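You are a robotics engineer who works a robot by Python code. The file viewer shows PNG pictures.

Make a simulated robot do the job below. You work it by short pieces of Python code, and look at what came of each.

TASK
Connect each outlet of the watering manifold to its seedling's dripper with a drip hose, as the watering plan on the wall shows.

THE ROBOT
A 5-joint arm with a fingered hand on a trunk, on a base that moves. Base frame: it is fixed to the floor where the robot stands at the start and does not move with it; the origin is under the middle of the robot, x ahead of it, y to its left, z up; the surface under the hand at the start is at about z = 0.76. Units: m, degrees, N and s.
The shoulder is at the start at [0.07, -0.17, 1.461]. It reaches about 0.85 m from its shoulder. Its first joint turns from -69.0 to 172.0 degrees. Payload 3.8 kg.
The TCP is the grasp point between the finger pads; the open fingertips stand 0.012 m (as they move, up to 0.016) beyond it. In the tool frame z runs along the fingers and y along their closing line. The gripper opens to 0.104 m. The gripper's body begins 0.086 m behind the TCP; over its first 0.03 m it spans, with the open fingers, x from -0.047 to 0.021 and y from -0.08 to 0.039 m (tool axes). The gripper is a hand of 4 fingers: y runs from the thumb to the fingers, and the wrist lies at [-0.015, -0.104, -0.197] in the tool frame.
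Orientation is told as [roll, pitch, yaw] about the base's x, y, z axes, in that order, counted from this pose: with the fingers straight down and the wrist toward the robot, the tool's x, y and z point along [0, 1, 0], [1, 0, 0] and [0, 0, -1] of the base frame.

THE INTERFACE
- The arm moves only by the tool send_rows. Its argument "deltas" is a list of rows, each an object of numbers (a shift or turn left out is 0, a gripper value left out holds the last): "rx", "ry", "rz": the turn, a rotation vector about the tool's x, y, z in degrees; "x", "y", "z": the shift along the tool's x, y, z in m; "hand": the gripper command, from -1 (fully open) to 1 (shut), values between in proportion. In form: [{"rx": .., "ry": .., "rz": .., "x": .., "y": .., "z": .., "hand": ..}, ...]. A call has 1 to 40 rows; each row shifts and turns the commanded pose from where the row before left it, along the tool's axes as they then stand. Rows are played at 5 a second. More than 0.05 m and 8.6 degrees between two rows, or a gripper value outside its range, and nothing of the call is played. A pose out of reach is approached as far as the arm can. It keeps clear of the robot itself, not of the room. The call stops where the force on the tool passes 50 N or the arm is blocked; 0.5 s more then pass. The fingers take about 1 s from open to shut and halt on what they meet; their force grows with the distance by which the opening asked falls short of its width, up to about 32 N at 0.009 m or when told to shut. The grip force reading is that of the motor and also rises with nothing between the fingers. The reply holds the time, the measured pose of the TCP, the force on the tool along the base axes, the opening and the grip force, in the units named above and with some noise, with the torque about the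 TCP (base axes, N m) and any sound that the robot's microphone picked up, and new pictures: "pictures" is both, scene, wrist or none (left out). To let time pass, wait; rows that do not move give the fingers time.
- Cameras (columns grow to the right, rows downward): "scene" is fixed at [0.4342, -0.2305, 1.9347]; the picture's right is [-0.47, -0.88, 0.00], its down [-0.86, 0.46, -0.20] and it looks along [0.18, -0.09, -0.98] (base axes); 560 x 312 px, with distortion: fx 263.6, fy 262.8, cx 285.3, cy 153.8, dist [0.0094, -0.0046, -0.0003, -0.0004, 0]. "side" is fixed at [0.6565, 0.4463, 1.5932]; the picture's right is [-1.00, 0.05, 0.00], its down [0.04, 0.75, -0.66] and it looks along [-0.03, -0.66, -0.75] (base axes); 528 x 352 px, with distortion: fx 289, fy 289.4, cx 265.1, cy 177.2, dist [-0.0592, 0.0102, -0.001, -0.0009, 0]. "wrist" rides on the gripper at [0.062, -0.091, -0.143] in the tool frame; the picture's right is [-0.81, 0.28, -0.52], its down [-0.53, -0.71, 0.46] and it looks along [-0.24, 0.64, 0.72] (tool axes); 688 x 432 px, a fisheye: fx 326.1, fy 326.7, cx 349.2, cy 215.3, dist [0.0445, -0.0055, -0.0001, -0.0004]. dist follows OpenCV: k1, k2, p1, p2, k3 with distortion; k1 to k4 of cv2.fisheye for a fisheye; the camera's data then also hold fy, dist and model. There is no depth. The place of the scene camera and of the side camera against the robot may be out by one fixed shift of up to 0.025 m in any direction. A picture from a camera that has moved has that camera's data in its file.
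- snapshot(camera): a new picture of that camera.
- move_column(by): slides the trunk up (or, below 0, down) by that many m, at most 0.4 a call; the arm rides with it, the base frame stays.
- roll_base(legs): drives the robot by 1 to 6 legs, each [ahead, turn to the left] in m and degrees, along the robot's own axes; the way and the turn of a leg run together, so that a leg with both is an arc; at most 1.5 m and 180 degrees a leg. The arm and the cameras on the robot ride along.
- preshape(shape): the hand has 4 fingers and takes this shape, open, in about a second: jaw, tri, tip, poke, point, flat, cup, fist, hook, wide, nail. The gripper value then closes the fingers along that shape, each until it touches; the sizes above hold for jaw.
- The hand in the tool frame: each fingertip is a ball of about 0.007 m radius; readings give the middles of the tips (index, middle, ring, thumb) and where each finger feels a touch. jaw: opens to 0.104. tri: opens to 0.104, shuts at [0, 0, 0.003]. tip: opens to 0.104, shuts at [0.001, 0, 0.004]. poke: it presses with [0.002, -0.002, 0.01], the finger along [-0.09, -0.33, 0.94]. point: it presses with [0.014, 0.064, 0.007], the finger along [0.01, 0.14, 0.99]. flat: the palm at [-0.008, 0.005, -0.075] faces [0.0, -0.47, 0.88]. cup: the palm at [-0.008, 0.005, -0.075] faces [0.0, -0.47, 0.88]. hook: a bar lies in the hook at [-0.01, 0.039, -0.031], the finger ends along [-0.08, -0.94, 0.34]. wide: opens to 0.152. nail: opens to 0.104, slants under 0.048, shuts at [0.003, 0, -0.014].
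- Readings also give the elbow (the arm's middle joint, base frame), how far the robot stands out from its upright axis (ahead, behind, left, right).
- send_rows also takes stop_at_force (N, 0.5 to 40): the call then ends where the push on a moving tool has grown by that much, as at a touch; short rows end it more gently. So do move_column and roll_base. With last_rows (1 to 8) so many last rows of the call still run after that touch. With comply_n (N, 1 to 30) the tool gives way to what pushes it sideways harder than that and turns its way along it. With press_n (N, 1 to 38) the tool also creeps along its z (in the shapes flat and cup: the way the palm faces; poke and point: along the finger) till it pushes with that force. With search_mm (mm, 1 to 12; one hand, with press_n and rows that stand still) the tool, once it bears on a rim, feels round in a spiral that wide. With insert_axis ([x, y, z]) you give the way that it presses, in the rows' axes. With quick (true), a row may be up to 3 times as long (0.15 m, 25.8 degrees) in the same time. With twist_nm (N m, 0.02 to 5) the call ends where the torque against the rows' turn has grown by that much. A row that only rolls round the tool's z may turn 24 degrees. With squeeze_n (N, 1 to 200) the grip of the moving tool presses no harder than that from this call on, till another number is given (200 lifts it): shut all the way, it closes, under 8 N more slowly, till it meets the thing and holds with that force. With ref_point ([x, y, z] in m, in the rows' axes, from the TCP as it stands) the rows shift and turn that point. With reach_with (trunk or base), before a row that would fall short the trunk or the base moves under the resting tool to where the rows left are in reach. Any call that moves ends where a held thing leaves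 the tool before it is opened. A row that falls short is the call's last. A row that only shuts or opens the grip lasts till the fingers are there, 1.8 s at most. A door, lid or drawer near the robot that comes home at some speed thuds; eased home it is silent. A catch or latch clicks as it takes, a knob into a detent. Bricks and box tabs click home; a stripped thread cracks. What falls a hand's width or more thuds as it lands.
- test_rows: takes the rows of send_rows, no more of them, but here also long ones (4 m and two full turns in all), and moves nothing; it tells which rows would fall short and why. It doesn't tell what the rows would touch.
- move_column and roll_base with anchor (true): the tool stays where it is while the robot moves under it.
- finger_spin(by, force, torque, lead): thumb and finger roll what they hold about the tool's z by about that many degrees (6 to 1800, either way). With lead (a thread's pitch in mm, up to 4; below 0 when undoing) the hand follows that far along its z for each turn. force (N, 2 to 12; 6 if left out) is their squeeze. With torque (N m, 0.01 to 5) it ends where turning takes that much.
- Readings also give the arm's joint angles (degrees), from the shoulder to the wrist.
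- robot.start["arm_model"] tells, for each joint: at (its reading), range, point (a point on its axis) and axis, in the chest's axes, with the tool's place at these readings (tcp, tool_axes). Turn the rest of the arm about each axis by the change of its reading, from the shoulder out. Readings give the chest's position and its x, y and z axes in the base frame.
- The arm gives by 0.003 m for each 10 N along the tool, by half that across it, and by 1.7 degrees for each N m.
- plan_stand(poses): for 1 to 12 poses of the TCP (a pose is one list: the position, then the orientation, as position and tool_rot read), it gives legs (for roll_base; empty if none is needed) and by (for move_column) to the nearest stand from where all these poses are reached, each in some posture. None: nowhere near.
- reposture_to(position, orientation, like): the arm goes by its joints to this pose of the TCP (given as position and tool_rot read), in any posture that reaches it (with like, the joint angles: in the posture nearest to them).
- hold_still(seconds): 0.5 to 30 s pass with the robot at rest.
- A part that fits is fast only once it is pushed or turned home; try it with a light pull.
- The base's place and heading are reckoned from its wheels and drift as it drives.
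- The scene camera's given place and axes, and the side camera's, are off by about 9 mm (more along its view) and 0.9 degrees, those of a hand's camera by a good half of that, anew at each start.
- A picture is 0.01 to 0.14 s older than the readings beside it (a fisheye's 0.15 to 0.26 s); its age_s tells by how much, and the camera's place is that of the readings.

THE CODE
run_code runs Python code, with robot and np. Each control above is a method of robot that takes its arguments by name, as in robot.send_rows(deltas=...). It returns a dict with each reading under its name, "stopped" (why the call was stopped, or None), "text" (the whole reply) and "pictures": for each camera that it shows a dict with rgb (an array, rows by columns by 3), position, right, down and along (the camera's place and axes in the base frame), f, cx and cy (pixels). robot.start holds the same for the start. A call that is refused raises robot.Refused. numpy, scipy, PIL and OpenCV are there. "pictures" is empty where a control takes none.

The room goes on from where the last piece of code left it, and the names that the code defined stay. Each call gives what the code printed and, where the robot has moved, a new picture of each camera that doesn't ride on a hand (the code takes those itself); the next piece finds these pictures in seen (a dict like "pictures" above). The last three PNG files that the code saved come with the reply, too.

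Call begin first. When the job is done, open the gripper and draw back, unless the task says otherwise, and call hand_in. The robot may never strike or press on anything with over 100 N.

Request:
begin()

```text
The code runs in /workdir/runs/start0.
time: 0.0
position: [0.3484, -0.4876, 1.0]
tool_rot: [-0.1, 0.0, 0.0]
contact_force: [0.2, -0.9, -1.2]
moment: [0.0, 0.02, 0.02]
width: 0.1036
gripper_force: 0.0
shape: jaw
fingertips: [[0.0062, 0.0571, 0.0023], [-0.0115, 0.0592, 0.0036], [-0.0275, 0.059, -0.0002], [-0.0004, -0.0585, 0.0019]]
joint angles: [-53.0, 86.6, 0.0, 97.4, 0.0, -7.4, 86.6]
elbow: [0.0723, -0.509, 1.4254]
trunk travel left (down, up): [-0.914, 0.026]
robot x, y, heading: [-0.0005, -0.0005, 0.1]
stands out: [0.424, 0.272, 0.309, 0.575]
chest position: [-0.0003, -0.0009, 1.4612]
chest axes: [[1.0, 0.0, 0.0], [0.0, 1.0, 0.0003], [0.0, -0.0003, 1.0]]
at 0 s; pictures: scene, side
```

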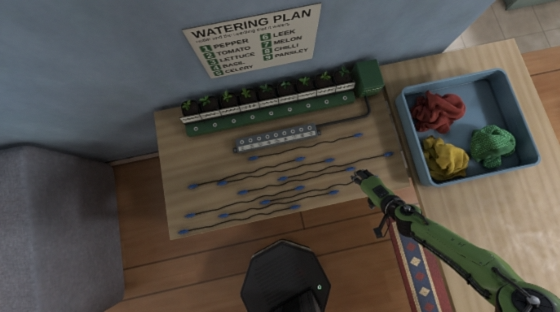

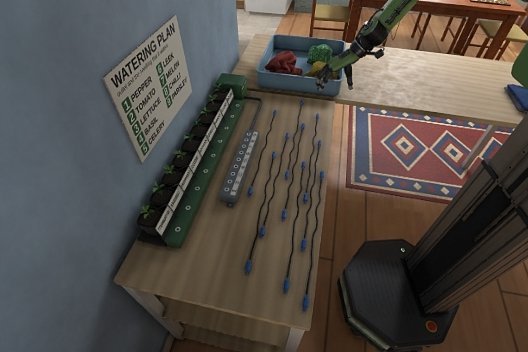

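```python
import cv2, json
from PIL import Image
print(robot.start.keys())
for k,v in robot.start.items():
    if k not in('pictures',): print(k, v if k!='text' else '')
for c,p in robot.start['pictures'].items():
    print(c,{k:v for k,v in p.items() if k!='rgb'})
    Image.fromarray(p['rgb']).resize((p['rgb'].shape[1]*3,p['rgb'].shape[0]*3),Image.LANCZOS).save(f'{c}.png')
r=robot.snapshot(camera='wrist')
p=r['pictures']['wrist']; print({k:v for k,v in p.items() if k!='rgb'})
Image.fromarray(p['rgb']).resize((688*2,432*2),Image.LANCZOS).save('w.png')
print([m for m in dir(robot) if not m.startswith('_')])
```

```text
dict_keys(['stopped', 'text', 'time', 'position', 'tool_rot', 'contact_force', 'moment', 'width', 'gripper_force', 'shape', 'fingertips', 'joint angles', 'elbow', 'trunk travel left (down, up)', 'robot x, y, heading', 'stands out', 'chest position', 'chest axes', 'pictures', 'arm_model'])
stopped None
text 
time 0.0
position [0.3484, -0.4876, 1.0]
tool_rot [-0.1, 0.0, 0.0]
contact_force [0.2, -0.9, -1.2]
moment [0.0, 0.02, 0.02]
width 0.1036
gripper_force 0.0
shape jaw
fingertips [[0.0062, 0.0571, 0.0023], [-0.0115, 0.0592, 0.0036], [-0.0275, 0.059, -0.0002], [-0.0004, -0.0585, 0.0019]]
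joint angles [-53.0, 86.6, 0.0, 97.4, 0.0, -7.4, 86.6]
elbow [0.0723, -0.509, 1.4254]
trunk travel left (down, up) [-0.914, 0.026]
robot x, y, heading [-0.0005, -0.0005, 0.1]
stands out [0.424, 0.272, 0.309, 0.575]
chest position [-0.0003, -0.0009, 1.4612]
chest axes [[1.0, 0.0, 0.0], [0.0, 1.0, 0.0003], [0.0, -0.0003, 1.0]]
arm_model {'at': [-53.0, 86.61, 0.0, 97.36, 0.0, -7.36, 86.61], 'range': [[-66.0, 170.0], [-23.0, 147.0], [0.0, 0.0], [2.0, 144.0], [0.0, 0.0], [-115.0, 115.0], [-172.0, 172.0]], 'point': [[0.07, -0.1, 0.0001], [0.07, -0.1691, 0.0001], [0.0652, -0.2708, -0.0035], [0.0718, -0.5081, -0.0355], [0.1274, -0.5259, -0.111], [0.2436, -0.5013, -0.2628], [0.2767, -0.5013, -0.3068]], 'axis': [[0.0, -1.0, 0.0003], [-0.6018, 0.0002, 0.7986], [0.0, 0.0, 0.0], [0.7972, -0.0589, 0.6008], [0.0, 0.0, 0.0], [0.7972, -0.0589, 0.6008], [0.6018, -0.0003, -0.7986]], 'slides': [False, False, False, False, False, False, False], 'tcp': [0.348, -0.4863, -0.4601], 'tool_axes': [[0.0001, 1.0, -0.0004], [1.0, -0.0001, 0.0], [0.0, -0.0004, -1.0]]}
scene {'position': array([ 0.4342, -0.2305,  1.9347]), 'right': array([-0.4732, -0.881 ,  0.    ]), 'down': array([-0.8631,  0.4636, -0.2003]), 'along': array([ 0.1765, -0.0948, -0.9797]), 'f': 263.6, 'cx': 285.3, 'cy': 153.8, 'fy': 262.8, 'dist': array([ 0.0094, -0.0046, -0.0003, -0.0004,  0.    ]), 'model': 'radial', 'age_s': 0.026}
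wrist {'position': array([ 0.2565, -0.4241,  1.1445]), 'right': array([ 0.2756, -0.811 ,  0.516 ]), 'down': array([-0.7131, -0.5324, -0.456 ]), 'along': array([ 0.6446, -0.2423, -0.7251]), 'f': 326.1, 'cx': 349.2, 'cy': 215.3, 'fy': 326.7, 'dist': array([ 0.0445, -0.0055, -0.0001, -0.0004]), 'model': 'fisheye', 'age_s': 0.228}
side {'position': array([0.6565, 0.4463, 1.5932]), 'right': array([-0.9987,  0.0505,  0.    ]), 'down': array([ 0.0379,  0.7493, -0.6612]), 'along': array([-0.0334, -0.6604, -0.7502]), 'f': 289.0, 'cx': 265.1, 'cy': 177.2, 'fy': 289.4, 'dist': array([-0.0592,  0.0102, -0.001 , -0.0009,  0.    ]), 'model': 'radial', 'age_s': 0.052}
{'position': array([ 0.2565, -0.4241,  1.1445]), 'right': array([ 0.2756, -0.811 ,  0.516 ]), 'down': array([-0.7131, -0.5324, -0.456 ]), 'along': array([ 0.6446, -0.2423, -0.7251]), 'f': 326.1, 'cx': 349.2, 'cy': 215.3, 'fy': 326.7, 'dist': array([ 0.0445, -0.0055, -0.0001, -0.0004]), 'model': 'fisheye', 'age_s': 0.228}
['Refused', 'start']
at 0 s; pictures: scene.png, side.png, w.png
```

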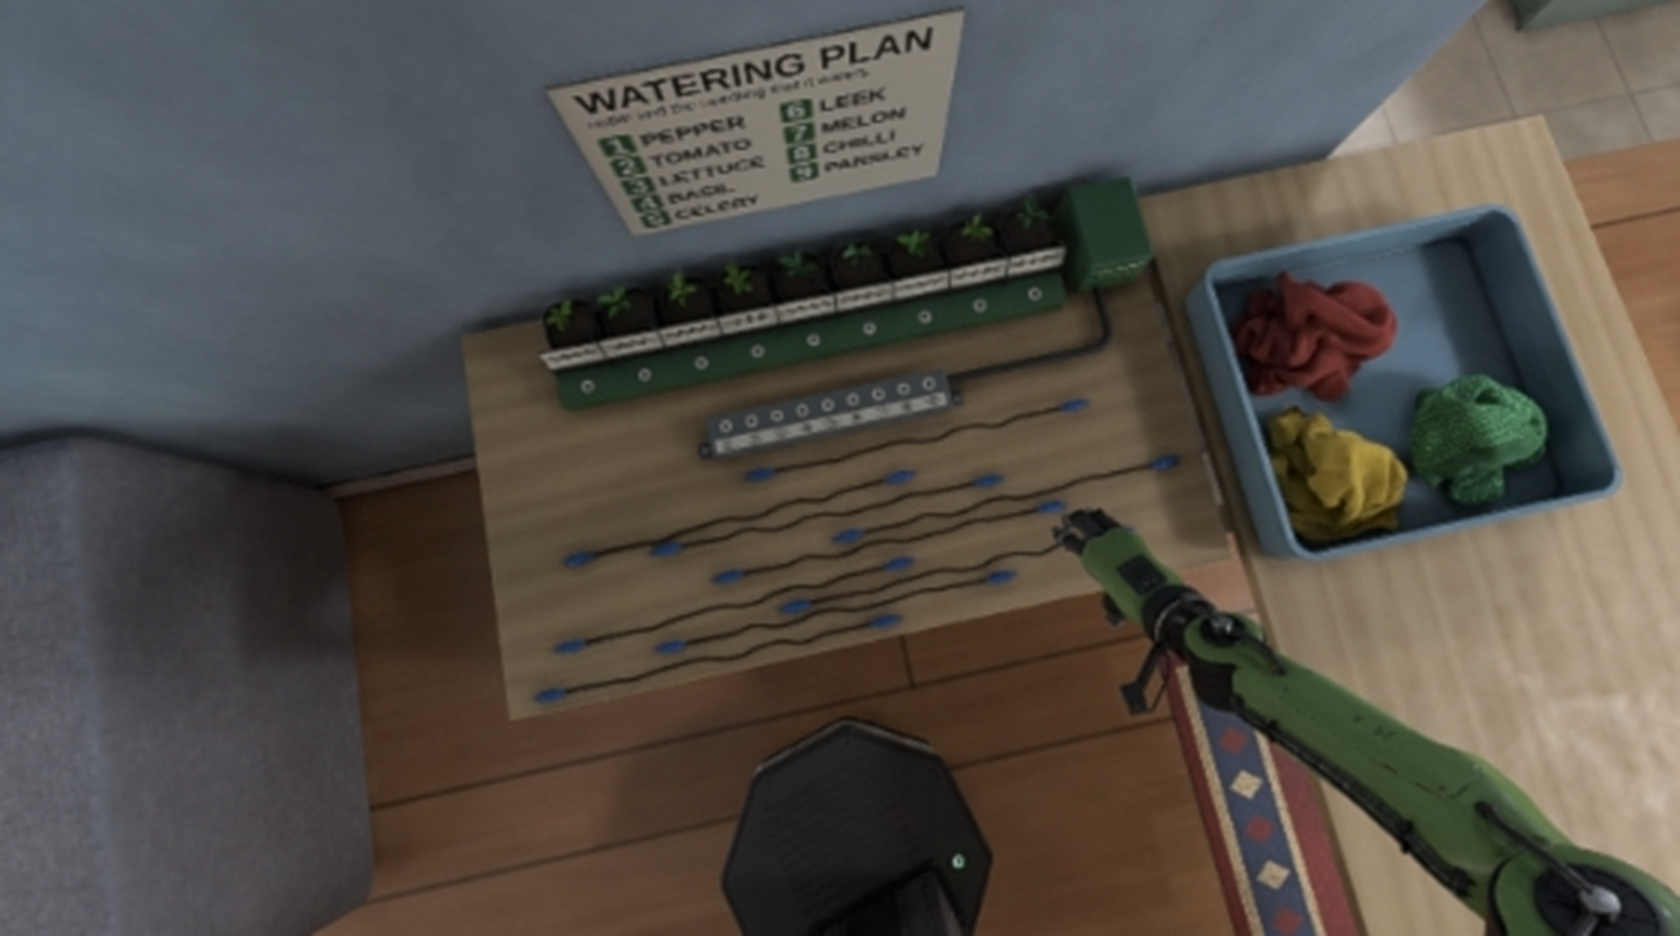

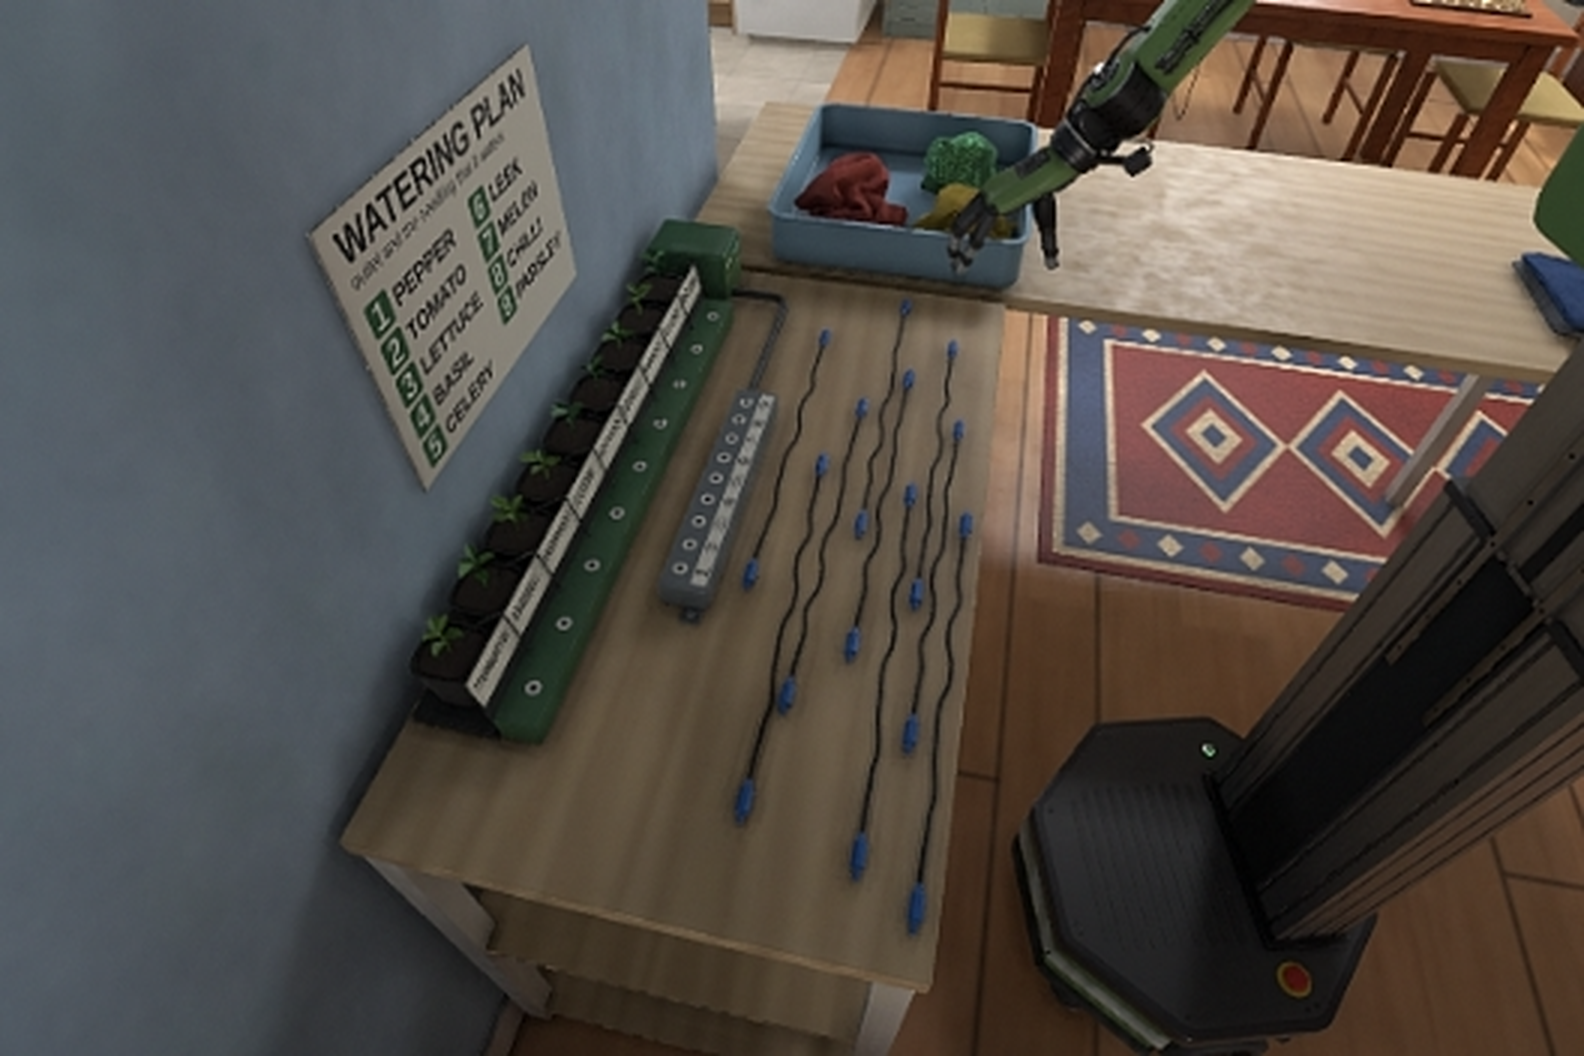

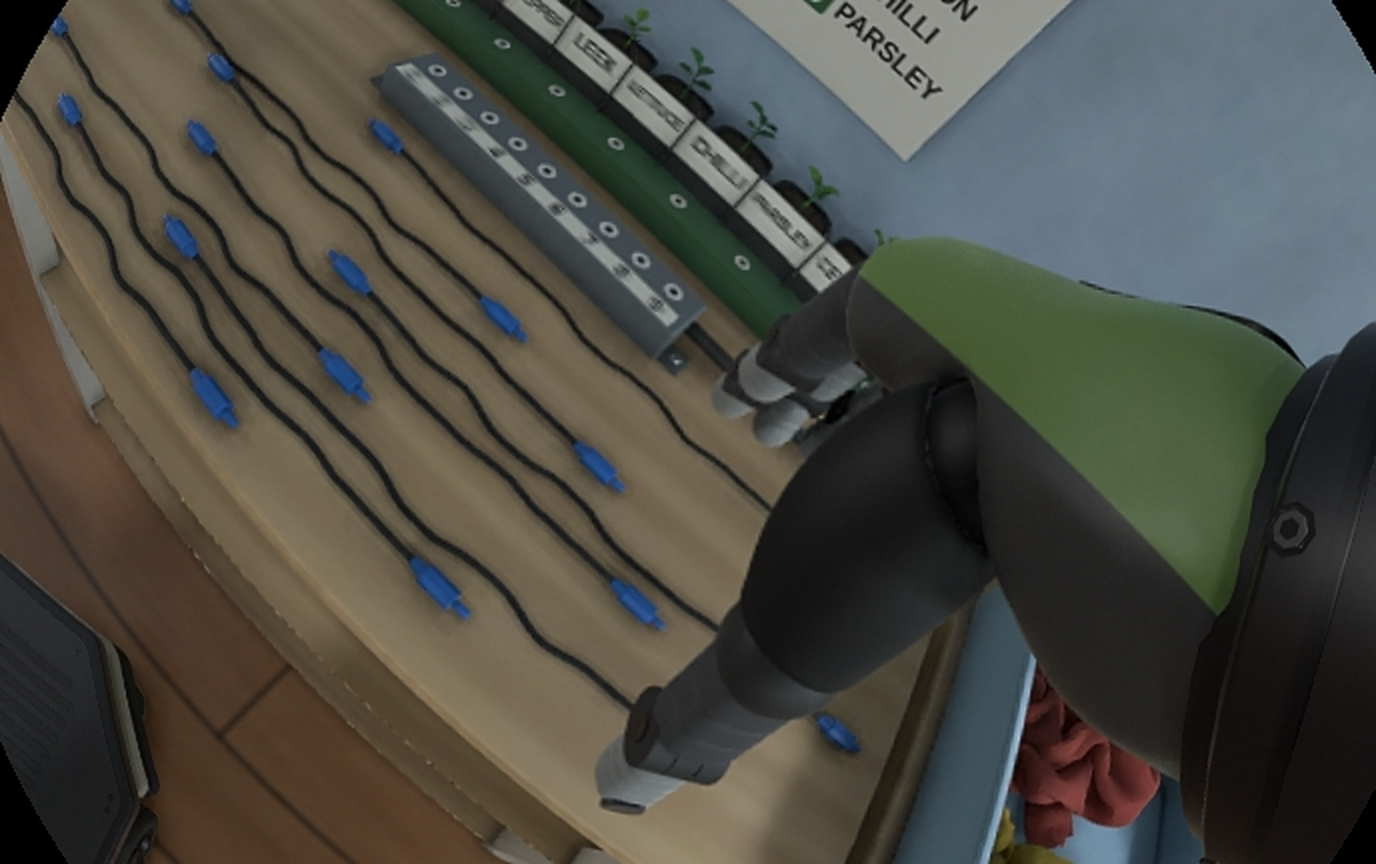

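```python
import time
from scipy.spatial.transform import Rotation as Rot
from scipy.optimize import least_squares
np.set_printoptions(precision=4,suppress=True,linewidth=160)
def camR(p):
    M=np.stack([p['right'],p['down'],p['along']],1); U,S,Vt=np.linalg.svd(M); return U@Vt
def K_(p): return np.array([[p['f'],0,p['cx']],[0,p['fy'],p['cy']],[0,0,1.]])
def ray(p,uv):
    uv=np.array(uv,float).reshape(-1,1,2)
    if p['model']=='fisheye': n=cv2.fisheye.undistortPoints(uv,K_(p),np.array(p['dist'],float))
    else: n=cv2.undistortPoints(uv,K_(p),np.array(p['dist'],float))
    n=n.reshape(-1,2); d=np.c_[n,np.ones(len(n))]@camR(p).T
    d/=np.linalg.norm(d,axis=1)[:,None]
    return d[0] if len(d)==1 else d
def proj(p,X):
    X=np.array(X,float); one=X.ndim==1
    c=(X.reshape(-1,3)-p['position'])@camR(p)
    if p['model']=='fisheye':
        r=np.hypot(c[:,0],c[:,1])+1e-12; th=np.arctan2(r,c[:,2]); k=p['dist']
        td=th*(1+k[0]*th**2+k[1]*th**4+k[2]*th**6+k[3]*th**8)
        uv=np.c_[p['f']*td*c[:,0]/r+p['cx'],p['fy']*td*c[:,1]/r+p['cy']]
    else:
        uv=cv2.projectPoints(c,np.zeros(3),np.zeros(3),K_(p),np.array(p['dist'],float))[0].reshape(-1,2)
    return uv[0] if one else uv
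def onz(p,uv,z):
    d=ray(p,uv); 
    if d.ndim==1: return p['position']+d*(z-p['position'][2])/d[2]
    return p['position']+d*((z-p['position'][2])/d[:,2])[:,None]
def tri(obs):
    A=np.zeros((3,3));b=np.zeros(3)
    for p,uv in obs:
        d=ray(p,uv);M=np.eye(3)-np.outer(d,d);A+=M;b+=M@p['position']
    X=np.linalg.solve(A,b)
    return X,[np.round(proj(p,X)-uv,1) for p,uv in obs]
S0=robot.start['pictures']['scene'];D0=robot.start['pictures']['side'];W0=robot.start['pictures']['wrist']
f3=lambda u,v:((u+.5)/3-.5,(v+.5)/3-.5)
f2=lambda u,v:((u+.5)/2-.5,(v+.5)/2-.5)
for n,a,b,c in [('m1',(726,426),(680,568),(437,70)),('m9',(930,383),(747,402),(674,291)),('d1',(587,386),(533,687),None),('d9',(1035,294),(713,316),None),('d5',(813,340),(639,466),(557,91)),('d8',(980,306),(696,349),(742,262)),('tabFL',(511,719),(931,990),None),('tabBL',(462,336),(343,845),None),('plugA',(761,475),(751,573),(386,135)),('plugB',(1000,577),(958,431),(436,586)),('plugC',(550,695),(917,905),None)]:
    o=[(S0,f3(*a)),(D0,f3(*b))]
    print(n,tri(o), tri(o+[(W0,f2(*c))]) if c else '')
```

```text
m1 (array([ 0.7665, -0.195 ,  0.8142]), [array([0.5, 1.7]), array([-2.1, -0.6])]) (array([ 0.7626, -0.1905,  0.8077]), [array([0.2, 3.2]), array([-0.9,  1.5]), array([ 8.1, -2. ])])
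m9 (array([ 0.6844, -0.4896,  0.8115]), [array([0.4, 1.5]), array([-1.6, -0.5])]) (array([ 0.6824, -0.4848,  0.8067]), [array([-0.4,  2.7]), array([-1. ,  1.1]), array([ 7.8, -0.8])])
d1 (array([ 0.9158, -0.0425,  0.8144]), [array([0.8, 1.9]), array([-2.8, -0.8])]) 
d9 (array([ 0.7334, -0.6993,  0.8102]), [array([0.3, 1.2]), array([-1.2, -0.4])]) 
d5 (array([ 0.8253, -0.3686,  0.8126]), [array([0.5, 1.5]), array([-1.7, -0.6])]) (array([ 0.8055, -0.3267,  0.8428]), [array([-6.3,  7.2]), array([1.7, 1.3]), array([25.5,  3.1])])
d8 (array([ 0.757 , -0.6167,  0.8095]), [array([0.3, 1.1]), array([-1.1, -0.4])]) (array([ 0.7451, -0.559 ,  0.842 ]), [array([-8.6,  6.3]), array([0.6, 1.5]), array([27.9,  6.5])])
tabFL (array([0.539 , 0.2594, 0.7801]), [array([0. , 2.3]), array([-3.5, -1.1])]) 
tabBL (array([1.0979, 0.1012, 0.7669]), [array([1.3, 2.4]), array([-4.2, -1. ])]) 
plugA (array([ 0.6845, -0.2062,  0.7853]), [array([0.4, 1.5]), array([-1.9, -0.5])]) (array([ 0.6802, -0.2023,  0.7798]), [array([0.2, 3. ]), array([-0.6,  1.2]), array([ 8. , -2.2])])
plugB (array([ 0.3908, -0.4419,  0.7859]), [array([0.2, 1. ]), array([-1. , -0.2])]) (array([ 0.3855, -0.4403,  0.7805]), [array([0.3, 2.3]), array([0.1, 1. ]), array([ 9.4, -4.8])])
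plugC (array([0.5425, 0.1921, 0.7959]), [array([0.1, 2. ]), array([-2.9, -0.8])])
at 0 s; pictures: none, as the robot has not moved
```

```python
AM=robot.start['arm_model']
JI=[0,1,3,5,6]
Q0=np.array(AM['at'])[JI]; PT=np.array(AM['point'])[JI]; AX=np.array(AM['axis'])[JI]; AX/=np.linalg.norm(AX,axis=1)[:,None]
QR=np.array(AM['range'])[JI]
T0=np.array(AM['tcp']); R0=np.array(AM['tool_axes']).T
U_,_,V_=np.linalg.svd(R0); R0=U_@V_
RB=np.array([[0,1,0],[1,0,0],[0,0,-1.]]).T
def rodr(a,t):
    K=np.array([[0,-a[2],a[1]],[a[2],0,-a[0]],[-a[1],a[0],0]]);return np.eye(3)+np.sin(t)*K+(1-np.cos(t))*K@K
def Rz(d): return rodr([0,0,1],np.radians(d))
def fk_chest(q,pts=False):
    R=np.eye(3);t=np.zeros(3);P=[]
    for i in range(5):
        P.append(R@PT[i]+t)
        Ri=rodr(AX[i],np.radians(q[i]-Q0[i])); ti=PT[i]-Ri@PT[i]
        t=R@ti+t;R=R@Ri
    if pts: return R@T0+t,R@R0,np.array(P)
    return R@T0+t,R@R0
def rot2R(rpy): return Rot.from_euler('xyz',rpy,degrees=True).as_matrix()@RB
def R2rot(R): return Rot.from_matrix(R@RB.T).as_euler('xyz',degrees=True)
def pose(r): return np.array(r['position']),rot2R(r['tool_rot'])
def qof(r): return np.array(r['joint angles'])[JI]
def chest(r): return np.array(r['chest position']),np.array(r['chest axes']).T
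p,R=fk_chest(qof(robot.start)); print(p+robot.start['chest position'],R2rot(R))
print(fk_chest([0,0,0,0,0],True))
ims=[]
for sh in ['tip','nail','tri','jaw']:
    r=robot.preshape(shape=sh); print(sh,r['fingertips'],r['width'])
    row=[robot.snapshot(camera='wrist')['pictures']['wrist']['rgb'][80:432,230:600]]
    r=robot.send_rows(deltas=[{'hand':0.7}]+[{}]*3,pictures='wrist'); print('   ',r['fingertips'],r['width'])
    row.append(r['pictures']['wrist']['rgb'][80:432,230:600])
    r=robot.send_rows(deltas=[{'hand':-1}])
    ims.append(np.vstack(row))
Image.fromarray(np.hstack(ims)).save('a.png')
print(r['text'])
```

```text
[ 0.3477 -0.487   1.0011] [-0.0229 -0.     -0.0057]
(array([ 0.0346, -0.1543, -0.8433]), array([[ 0.0001,  0.7986, -0.6019],
       [ 1.    , -0.0003, -0.0003],
       [-0.0004, -0.6019, -0.7986]]), array([[ 0.07  , -0.1   ,  0.0001],
       [ 0.07  , -0.1691,  0.0001],
       [ 0.0996, -0.1692, -0.3395],
       [ 0.0699, -0.1693, -0.6229],
       [ 0.0699, -0.1693, -0.678 ]]))
tip [[0.0005, 0.0576, 0.0035], [-0.0089, -0.0041, -0.0424], [-0.0253, -0.006, -0.0498], [-0.0004, -0.0585, 0.0019]] 0.1034
    [[-0.0001, 0.0145, 0.0038], [-0.0093, -0.0034, -0.0473], [-0.0257, -0.0068, -0.0547], [0.0, -0.0153, 0.0031]] 0.0167
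nail [[0.0011, 0.0577, 0.0019], [-0.0093, -0.0034, -0.0473], [-0.0257, -0.0068, -0.0547], [-0.0004, -0.0598, 0.0018]] 0.104
    [[0.0034, 0.0149, -0.0128], [-0.0093, -0.0034, -0.0473], [-0.0257, -0.0068, -0.0547], [0.0026, -0.0149, -0.0148]] 0.0149
tri [[0.0089, 0.0574, 0.0031], [-0.0089, 0.0546, 0.0036], [-0.0257, -0.0068, -0.0547], [-0.0005, -0.0599, 0.0026]] 0.0956
    [[0.0082, 0.0139, 0.0037], [-0.0091, 0.0127, 0.0033], [-0.0247, -0.0077, -0.0555], [-0.0001, -0.013, 0.0021]] 0.013
jaw [[0.006, 0.0591, 0.0032], [-0.0118, 0.0591, 0.0045], [-0.0269, 0.0497, 0.0022], [0.0006, -0.06, 0.0017]] 0.0988
    [[0.0061, 0.0147, 0.0039], [-0.0111, 0.0155, 0.0029], [-0.0265, 0.0149, 0.0], [-0.0001, -0.0162, 0.0028]] 0.0149
time: 32.0
position: [0.3484, -0.4877, 1.0]
tool_rot: [-0.1, 0.0, 0.0]
contact_force: [-0.4, 0.2, -0.2]
mean force: [0.05, -0.05, 0.12]
moment: [0.03, 0.01, 0.02]
width: 0.0971
gripper_force: 0.1
shape: jaw
fingertips: [[0.0054, 0.0577, 0.003], [-0.0101, 0.059, 0.0047], [-0.0277, 0.0598, -0.0002], [0.0003, -0.0598, 0.0019]]
joint angles: [-53.0, 86.6, 0.0, 97.4, 0.0, -7.4, 86.6]
elbow: [0.0723, -0.509, 1.4254]
joints allow a turn about the tool's z of: [10.0, 0.0]
trunk travel left (down, up): [-0.914, 0.026]
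robot x, y, heading: [-0.0005, -0.0005, 0.1]
stands out: [0.424, 0.272, 0.309, 0.575]
chest position: [-0.0003, -0.0009, 1.4612]
chest axes: [[1.0, 0.0, 0.0], [0.0, 1.0, 0.0003], [0.0, -0.0003, 1.0]]
at 32 s; pictures: scene, side, a.png
```

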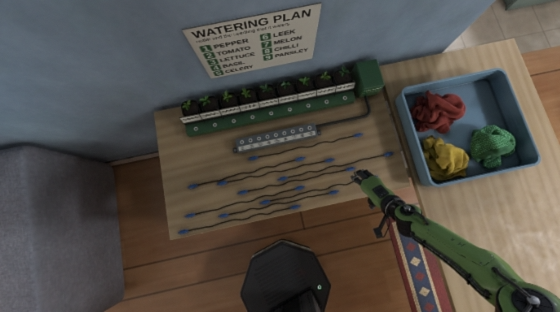

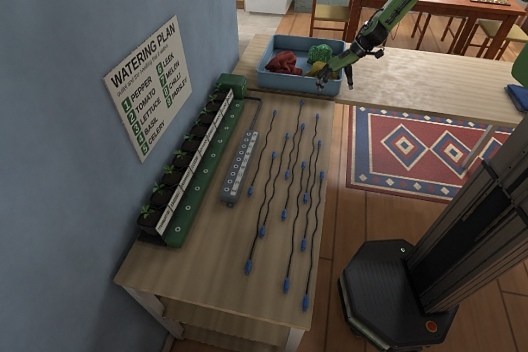

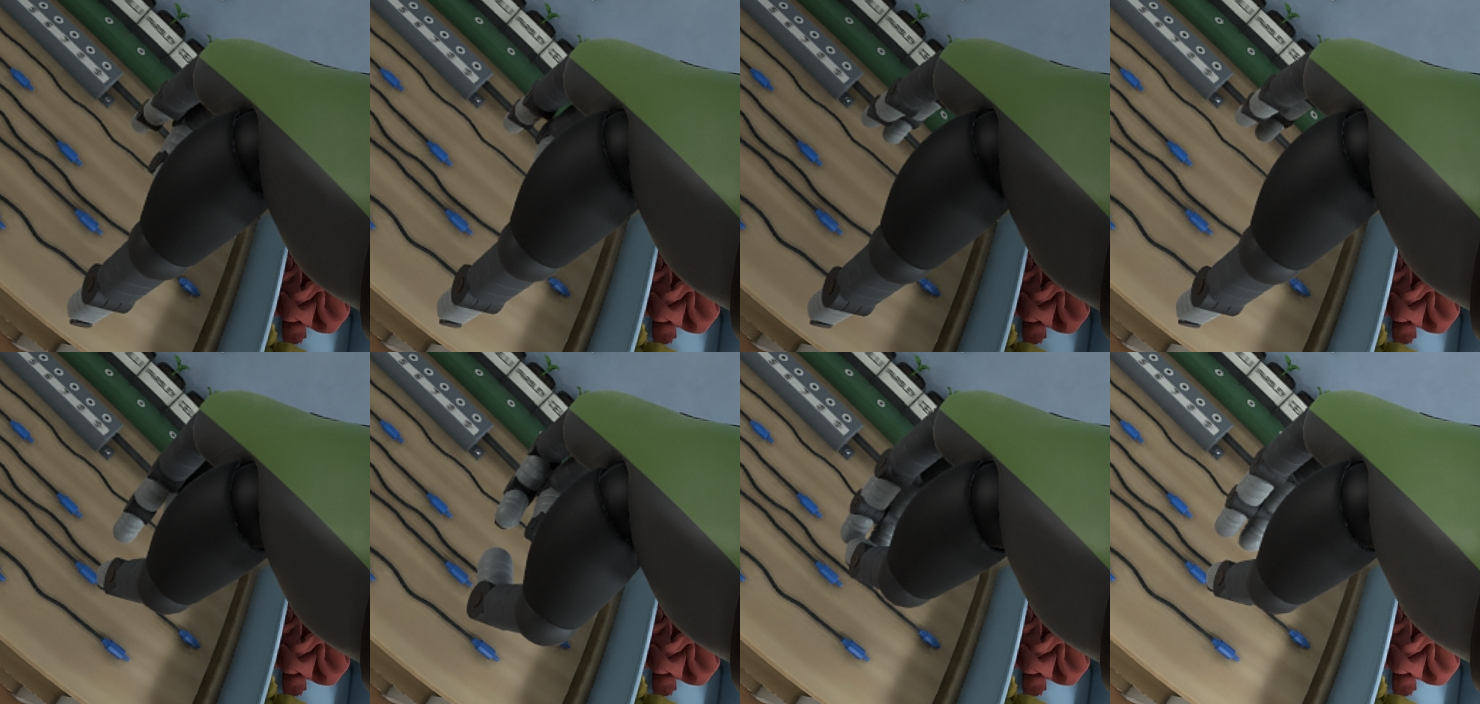

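```python
TH=-15.5
EV=Rz(TH)@[1,0,0];EU=Rz(TH)@[0,1,0];EZ=np.array([0,0,1.])
def W(v,u,z): return v*EV+u*EU+z*EZ
def TB(X): X=np.array(X); return X@np.stack([EV,EU,EZ],1)
def azv(a): return Rz(TH+a)@np.array([1.,0,0])
def Rpick(az,al):
    a=azv(az); s,c=np.sin(np.radians(al)),np.cos(np.radians(al)); sg=np.sign(al)
    z=c*a-abs(s)*EZ; x=s*a+sg*c*EZ
    return np.stack([x,np.cross(z,x),z],1)
def Rins(az,al):
    d=azv(az); s,c=np.sin(np.radians(al)),np.cos(np.radians(al)); sg=np.sign(al)
    z=-c*EZ+abs(s)*d; x=-s*EZ-sg*c*d
    return np.stack([x,np.cross(z,x),z],1)
def rv(R): return Rot.from_matrix(R).as_rotvec()
HT=R0.T@AX[4]
def ik_all(P,R,hd):
    # exact pose; base heading hd (table deg) fixed; returns family of (chest position in table frame,q)
    Rc=Rz(TH+hd); out=[]
    for q1 in range(-60,100,10):
        for q4 in range(20,140,15):
            def f(x): return rv(fk_chest([q1,x[0],q4,x[1],x[2]])[1].T@Rc.T@R)
            best=None
            for x0 in ([40,0,0],[40,0,100],[40,0,-100]):
                s=least_squares(f,x0,bounds=(QR[[1,3,4],0],QR[[1,3,4],1]),max_nfev=25)
                if s.cost<1e-7: best=s;break
            if best is None: continue
            q=np.array([q1,best.x[0],q4,best.x[1],best.x[2]])
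            out.append((TB(P-Rc@fk_chest(q)[0]),q))
    return out
def ik6(P,R,base,q0,z0):
    Rc=Rz(base[2])
    def f(x):
        p,Rr=fk_chest(x[:5]); return np.r_[(Rc@p+[base[0],base[1],x[5]/100]-P)*5,rv((Rc@Rr).T@R)]
    lo=np.r_[QR[:,0]+2,55];hi=np.r_[QR[:,1]-2,148]
    s=least_squares(f,np.clip(np.r_[q0,z0*100],lo+.1,hi-.1),bounds=(lo,hi),max_nfev=60)
    return s.x[:5],s.x[5]/100,np.sqrt(2*s.cost)
def ik6m(P,R,base):
    best=None
    for q0,z0 in [([-20,40,90,0,0],1.3),([0,20,70,-30,90],1.3),([10,10,70,-30,-90],1.3),([-40,80,90,0,120],1.2)]:
        s=ik6(P,R,base,q0,z0)
        if best is None or s[2]<best[2]-1e-4: best=s
        if best[2]<1e-4: break
    return best
t=time.time()
b=[*W(0.10,0,0)[:2],TH]
for al in (45,-45):
    print('insert',al)
    for u in (0.2,-0.15,-0.47):
        for az in range(-120,121,15):
            q,z,e=ik6m(W(0.89,u,0.83),Rins(az,al),b)
            if e<0.01: print(u,az,q.round(),round(z,3))
for az,al in ((90,45),(-90,-45)):
    print('pick',az,al)
    for v in (0.5,0.7):
        for u in np.arange(-0.8,0.6,0.1):
            q,z,e=ik6m(W(v,u,0.77),Rpick(az,al),b)
            if e<0.01: print(v,round(u,2),q.round(),round(z,3))
print(time.time()-t)
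```

```text
insert 45
insert -45
-0.15 45 [ 45.   2.  62. -51.  60.] 1.124
pick 90 45
0.5 -0.5 [-41.  93.  66.  58. 125.] 1.061
0.5 -0.4 [-43.  90.  88.  37. 121.] 1.114
0.5 -0.3 [-43.  90. 108.  17. 121.] 1.109
0.5 -0.2 [-38.  98. 129.  -5. 130.] 1.044
pick -90 -45
0.5 -0.8 [-49.  98.  60.  -5.  69.] 1.068
0.5 -0.7 [-44.  91.  83. -28.  60.] 1.129
0.5 -0.6 [-26.  66.  98. -46.  30.] 1.175
0.5 -0.5 [-24.  64. 120. -69.  27.] 1.127
0.5 -0.4 [  -4.   47.  141. -101.    3.] 1.03
0.7 -0.6 [ 29.  36.  57. -43. -21.] 1.164
0.7 -0.5 [ 37.  35.  93. -85. -25.] 0.967
28.797053575515747
at 32 s; pictures: none, as the robot has not moved
```

```python
CAMP=np.array([0.062,-0.091,-0.143])
_p,_R=pose(robot.start); CAMR=_R.T@camR(W0); CAMP=_R.T@(W0['position']-_p); print(CAMP,CAMR.T)
last=r
def call(name,**k):
    global last
    last=getattr(robot,name)(**k)
    if last['stopped']: print('STOPPED',name,last['stopped'])
    return last
def snap(cam='wrist'):
    global last
    r=robot.snapshot(camera=cam); p=r['pictures'][cam]
    if 'position' in r: last=r; p['r']={k:v for k,v in r.items() if k!='pictures'}
    return p
def st(r=None):
    r=r or last
    print('t',r['time'],'P',TB(r['position']),'q',qof(r),'zc',r['chest position'][2],'base',r['robot x, y, heading'],'F',r.get('mean force',r['contact_force']),'w',r['width'],'g',r['gripper_force'])
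def rows_from(poses,p0,R0_,ms=0.045,ma=8.0):
    rows=[]
    for p,R in poses:
        n=int(max(1,np.ceil(np.linalg.norm(p-p0)/ms),np.ceil(np.degrees(np.linalg.norm(rv(R0_.T@R)))/ma)))
        w=rv(R0_.T@R)/n; dp=(p-p0)/n
        for i in range(n):
            d=R0_.T@dp; a=np.degrees(w)
            rows.append(dict(x=float(d[0]),y=float(d[1]),z=float(d[2]),rx=float(a[0]),ry=float(a[1]),rz=float(a[2])))
            R0_=R0_@Rot.from_rotvec(w).as_matrix()
        p0=p;R0_=R
    return rows
def fkw(q,r=None):
    c,Rc=chest(r or last); p,R=fk_chest(q); return c+Rc@p,Rc@R
def jpath(q1,n=None):
    q0=qof(last); n=n or int(max(2,np.ceil(np.abs(q1-q0).max()/4)))
    return [fkw(q0+(q1-q0)*s) for s in np.linspace(0,1,n+1)[1:]]
def send(rows,**k):
    for i in range(0,len(rows),40):
        r=call('send_rows',deltas=rows[i:i+40],**k)
        if r['stopped']: break
    return r
def moveq(q1,**k):
    return send(rows_from(jpath(np.array(q1,float)),*pose(last)),**k)
def ik_look(camP,target,q0=None,zc=None):
    c,Rc=chest(last); c=c.copy()
    if zc: c[2]=zc
    q0=qof(last) if q0 is None else np.array(q0,float)
    def f(q):
        p,R=fk_chest(q);p=c+Rc@p;R=Rc@R; cp=p+R@CAMP
        d=target-cp;d/=np.linalg.norm(d)
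        want=CAMR@np.array([-0.3,-0.1,0.95])
        return np.r_[(cp-camP)*10,(R@want-d)*1.0,(q-q0)*0.0005]
    s=least_squares(f,q0,bounds=(QR[:,0]+3,QR[:,1]-3)); p,R=fk_chest(s.x)
    return s.x,TB(c+Rc@p),s.fun[:6]
def save(p,name='a.png',box=None,s=2):
    im=Image.fromarray(p['rgb'] if isinstance(p,dict) else p)
    if box: im=im.crop(box)
    im.resize((int(im.width*s),int(im.height*s)),Image.BICUBIC).save(name)
call('preshape',shape='tip'); call('send_rows',deltas=[{'hand':0.45}])
print(ik_look(W(0.60,-0.2,1.06),W(0.8,-0.15,0.8),zc=1.36))
print(ik_look(W(0.60,0.1,1.06),W(0.8,0.1,0.8),zc=1.36))
print(ik_look(W(0.60,-0.4,1.06),W(0.8,-0.4,0.8),zc=1.36))
print(robot.snapshot(camera='wrist').keys())
```

```text
[ 0.0632 -0.0919 -0.1446] [[-0.8119  0.2756 -0.5146]
 [-0.5317 -0.7131  0.4569]
 [-0.241   0.6446  0.7255]]
(array([ 15.4793,  13.2371,  81.9114, -59.3521, 169.    ]), array([ 0.6955, -0.1338,  0.9143]), array([ 0.0058,  0.1135, -0.0169, -0.0065, -0.2245,  0.041 ]))
(array([ 32.5251,  -1.7197,  63.2144, -60.9866,  28.7605]), array([0.6751, 0.0644, 0.8949]), array([-0.0043, -0.1067,  0.0057,  0.0044,  0.2201, -0.004 ]))
(array([ 13.4065,  34.5925,  62.4875, -38.5177, 169.    ]), array([ 0.7092, -0.389 ,  0.9083]), array([ 0.0134,  0.1647, -0.0782, -0.0195, -0.3542,  0.1847]))
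dict_keys(['stopped', 'text', 'taken', 'pictures'])
at 37 s; pictures: scene, side
```

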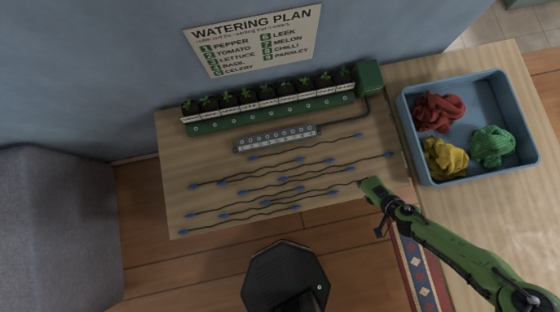

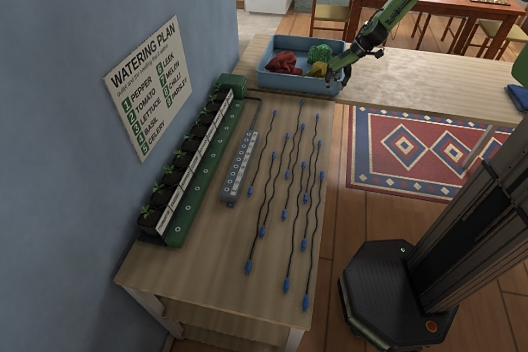

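```python
def snap(cam='wrist'):
    p=robot.snapshot(camera=cam)['pictures'][cam]; p['r']={k:v for k,v in last.items() if k not in('pictures','text')}
    return p
q=np.array([15,25,82,-45,60.]); print(TB(fkw(q)[0]), [TB(p)[2].round(2) for p,R in jpath(q)])
print(robot.test_rows(deltas=rows_from(jpath(q),*pose(last)))['text'])
moveq(q); st(); print(last['text'])
call('move_column',by=-0.09); st()
V1=snap(); save(V1)
```

```text
[ 0.7114 -0.2008  1.0442] [np.float64(1.01), np.float64(1.01), np.float64(1.01), np.float64(1.02), np.float64(1.02), np.float64(1.02), np.float64(1.02), np.float64(1.02), np.float64(1.02), np.float64(1.02), np.float64(1.01), np.float64(1.01), np.float64(1.02), np.float64(1.02), np.float64(1.02), np.float64(1.03), np.float64(1.04)]
every row is in reach
fingertips at the last pose, as now bent (base frame): [[0.646, -0.397, 1.047], [0.601, -0.392, 1.081], [0.585, -0.402, 1.081], [0.619, -0.366, 1.037]]
t 41.2 P [ 0.7102 -0.1988  1.0465] q [ 14.8  25.   82.7 -45.7  59.9] zc 1.4628 base [-0.0005, -0.0005, 0.1] F [0.3, -0.1, -1.2] w 0.0281 g 0.0
time: 41.2
position: [0.6312, -0.3814, 1.0465]
tool_rot: [26.2, -14.2, -48.6]
contact_force: [0.3, -0.1, -1.2]
moment: [-0.01, 0.01, -0.06]
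width: 0.0281
gripper_force: 0.0
shape: tip
fingertips: [[-0.0003, 0.0206, 0.0044], [-0.0098, -0.003, -0.0471], [-0.0247, -0.0071, -0.0558], [0.0001, -0.0227, 0.0035]]
joint angles: [14.8, 25.0, 0.0, 82.7, 0.0, -45.7, 59.9]
elbow: [0.1756, -0.3119, 1.174]
joints allow a turn about the tool's z of: [0.0, 0.0]
trunk travel left (down, up): [-0.914, 0.026]
robot x, y, heading: [-0.0005, -0.0005, 0.1]
stands out: [0.659, 0.272, 0.309, 0.447]
chest position: [-0.0006, 0.0003, 1.4628]
chest axes: [[1.0, 0.0, -0.0005], [0.0, 1.0, -0.0004], [0.0005, 0.0004, 1.0]]
t 42.8 P [ 0.7107 -0.1992  0.9566] q [ 14.9  25.   82.7 -45.6  59.9] zc 1.3718 base [-0.0005, -0.0005, 0.1] F [0.6, 0.4, 0.8] w 0.0281 g 0.1
at 43 s; pictures: scene, side, a.png
```

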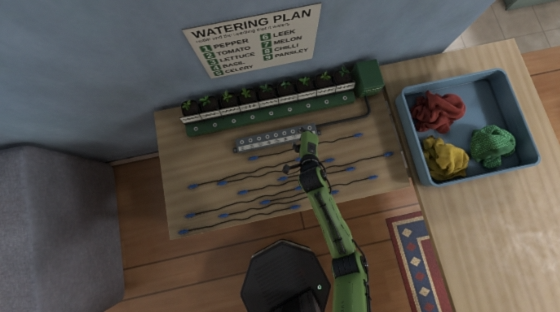

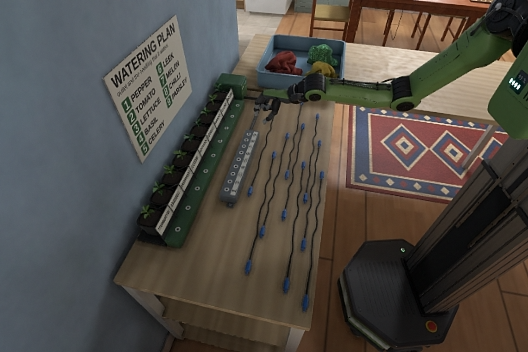

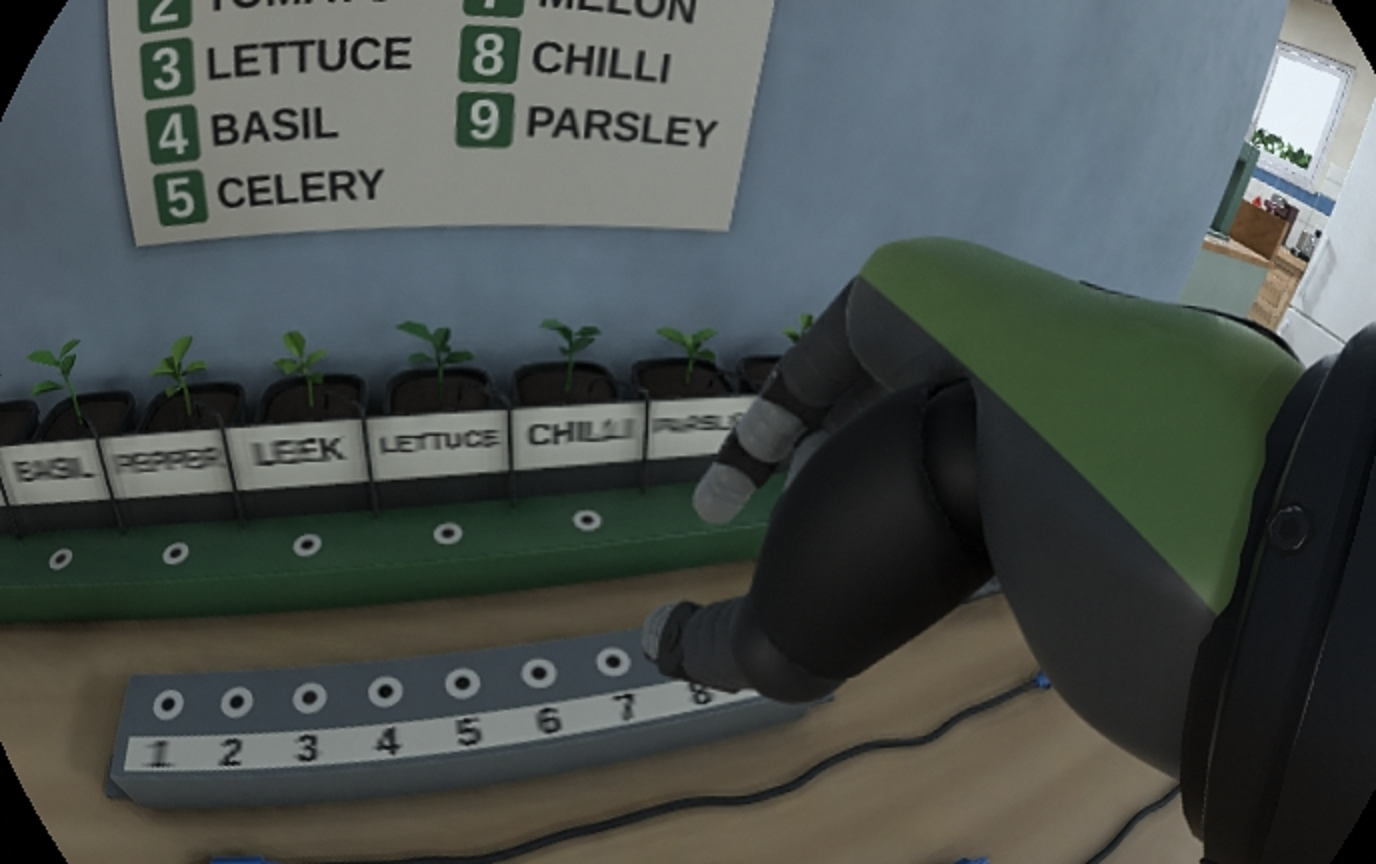

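```python
VS=[V1]
qs=[[15,42,70,-40,60],[10,40,70,-35,130],[12,5,82,-45,110],[22,-12,72,-45,40],[15,12,82,-55,-10],[0,20,95,-50,60]]
for q in qs:
    q=np.array(q,float); path=jpath(q); zmin=min(p[2] for p,R in path); print(TB(path[-1][0]),zmin)
    if zmin<0.90: print('skip'); continue
    moveq(q); call('send_rows',deltas=[{}]*3); st(); VS.append(snap())
def mosaic(ps,name='a.png',cols=2,s=1):
    ims=[p['rgb'] if isinstance(p,dict) else p for p in ps]
    while len(ims)%cols: ims.append(ims[0]*0)
    save(np.vstack([np.hstack(ims[i:i+cols]) for i in range(0,len(ims),cols)]),name,s=s)
mosaic(VS[1:])
```

```text
[ 0.7155 -0.4055  0.9769] 0.9557143841642379
t 44.9 P [ 0.7134 -0.4045  0.9727] q [ 14.5  42.   69.8 -39.5  60.4] zc 1.3719 base [-0.0005, -0.0005, 0.1] F [0.34, -0.22, -0.11] w 0.0281 g 0.1
[ 0.7159 -0.3797  0.9657] 0.9656599340181884
t 49.7 P [ 0.7166 -0.3817  0.9682] q [  9.8  40.3  70.5 -35.3 130.4] zc 1.3719 base [-0.0005, -0.0005, 0.1] F [0.13, -0.36, 0.2] w 0.0281 g 0.0
[ 0.6653 -0.013   0.911 ] 0.9026523743219327
t 52.6 P [ 0.6656 -0.0164  0.9082] q [ 12.    5.1  81.7 -44.9 110.2] zc 1.3721 base [-0.0005, -0.0005, 0.1] F [0.0, 0.04, -0.13] w 0.0281 g 0.0
[0.6319 0.1775 0.9208] 0.9068775141098662
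t 57.0 P [0.6378 0.158  0.9192] q [ 20.9 -10.2  73.5 -45.5  49. ] zc 1.3721 base [-0.0005, -0.0005, 0.1] F [-0.2, 0.24, 0.03] w 0.0281 g 0.0
[ 0.6439 -0.1214  0.8795] 0.8759168630983107
skip
[ 0.599  -0.1501  0.886 ] 0.8774264838983421
skip
at 57 s; pictures: scene, side, a.png
```

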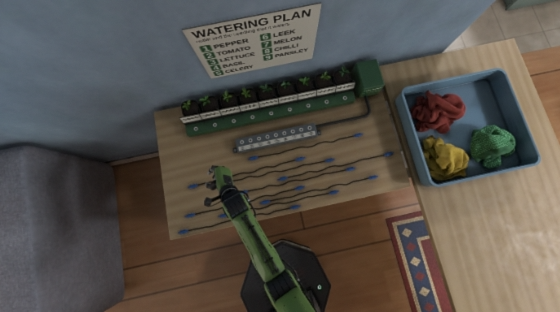

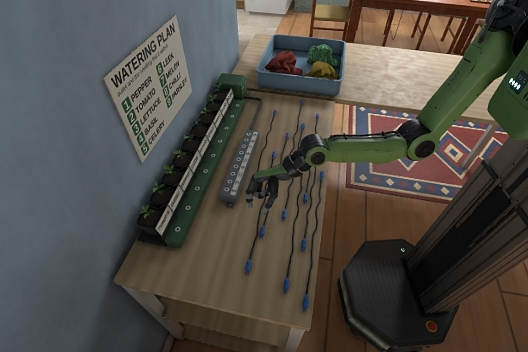

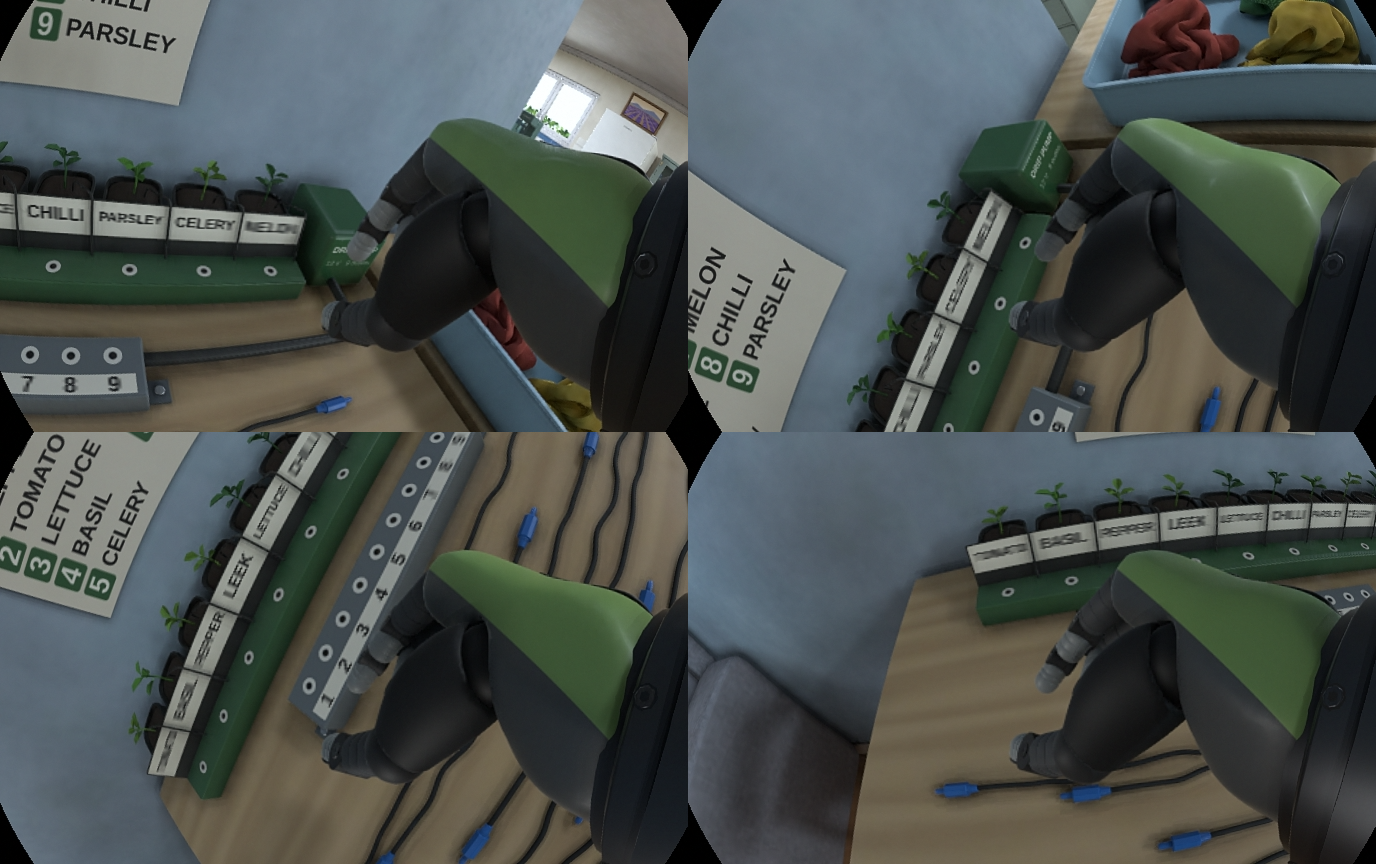

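```python
def rect(p,C,half,res,e1=None,e2=None):
    e1=-EU if e1 is None else e1; e2=-EV if e2 is None else e2
    h=np.broadcast_to(half,2); nx=int(round(h[0]/res)); ny=int(round(h[1]/res))
    gx,gy=np.meshgrid(np.arange(-nx,nx+1)*res,np.arange(-ny,ny+1)*res)
    X=C+gx[...,None]*e1+gy[...,None]*e2
    uv=proj(p,X.reshape(-1,3)).reshape(*gx.shape,2).astype(np.float32)
    return cv2.remap(p['rgb'],uv[...,0],uv[...,1],cv2.INTER_CUBIC),X
def ringT(res,ro=0.0075,ri=0.0033):
    n=int(0.011/res); g=np.hypot(*np.meshgrid(np.arange(-n,n+1),np.arange(-n,n+1)))*res
    T=np.where(g<ri,0.0,np.where(g<ro,1.0,0.3)).astype(np.float32)
    return cv2.GaussianBlur(T,(0,0),0.0008/res)
def findring(p,C,rad=0.012,res=0.0004):
    uv=proj(p,C)
    if not(4<uv[0]<p['rgb'].shape[1]-4 and 4<uv[1]<p['rgb'].shape[0]-4): return None,0
    T=ringT(res); n=T.shape[0]//2
    im,X=rect(p,C,rad+n*res,res); g=im[...,0].astype(np.float32)
    m=cv2.matchTemplate(g,T,cv2.TM_CCOEFF_NORMED); j,i=np.unravel_index(m.argmax(),m.shape)
    if not(0<i<m.shape[1]-1 and 0<j<m.shape[0]-1): return None,0
    di=.5*(m[j,i-1]-m[j,i+1])/(m[j,i-1]-2*m[j,i]+m[j,i+1]); dj=.5*(m[j-1,i]-m[j+1,i])/(m[j-1,i]-2*m[j,i]+m[j+1,i])
    P=X[j+n,i+n]-di*res*EU-dj*res*EV
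    return proj(p,P),m[j,i]
W0['r']={k:v for k,v in robot.start.items() if k not in('pictures','text')}
m1=tri([(V1,f2(168,704)),(W0,f2(437,70)),(VS[3],(309,686-432))]);print(m1)
m9=tri([(VS[1],(112,355)),(W0,f2(674,291)),(VS[2],(1037-688,417))]);print(m9)
d1=tri([(VS[3],(203,767-432)),(VS[4],(1008-688,592-432))]);print(d1)
d4=tri([(VS[3],(279,594-432)),(V1,f2(307,544))]);print(d4)
d8=tri([(VS[1],(204,271)),(VS[2],(1000-688,303)),(W0,f2(742,262))]);print(d8)
for x in (m1,m9,d1,d4,d8): print(TB(x[0]))
```

```text
(array([ 0.7516, -0.185 ,  0.8052]), [array([-0.1,  0.7]), array([ 2. , -0.4]), array([1.5, 2.7])])
(array([ 0.6755, -0.4752,  0.8009]), [array([ 0.5, -0.2]), array([0.1, 0.4]), array([-0.4,  0.9])])
(array([ 0.9053, -0.0323,  0.8033]), [array([-0.6, -0.2]), array([0.2, 0.7])])
(array([ 0.8235, -0.2763,  0.8152]), [array([0.2, 0. ]), array([-0.1, -0.2])])
(array([ 0.6516, -0.533 ,  0.9046]), [array([-9.9, 13.5]), array([ 5.8, 41.1]), array([29.8,  4.4])])
[0.7737 0.0226 0.8052]
[ 0.7779 -0.2774  0.8009]
[0.881  0.2108 0.8033]
[ 0.8674 -0.0462  0.8152]
[ 0.7703 -0.3395  0.9046]
at 57 s; pictures: none, as the robot has not moved
```

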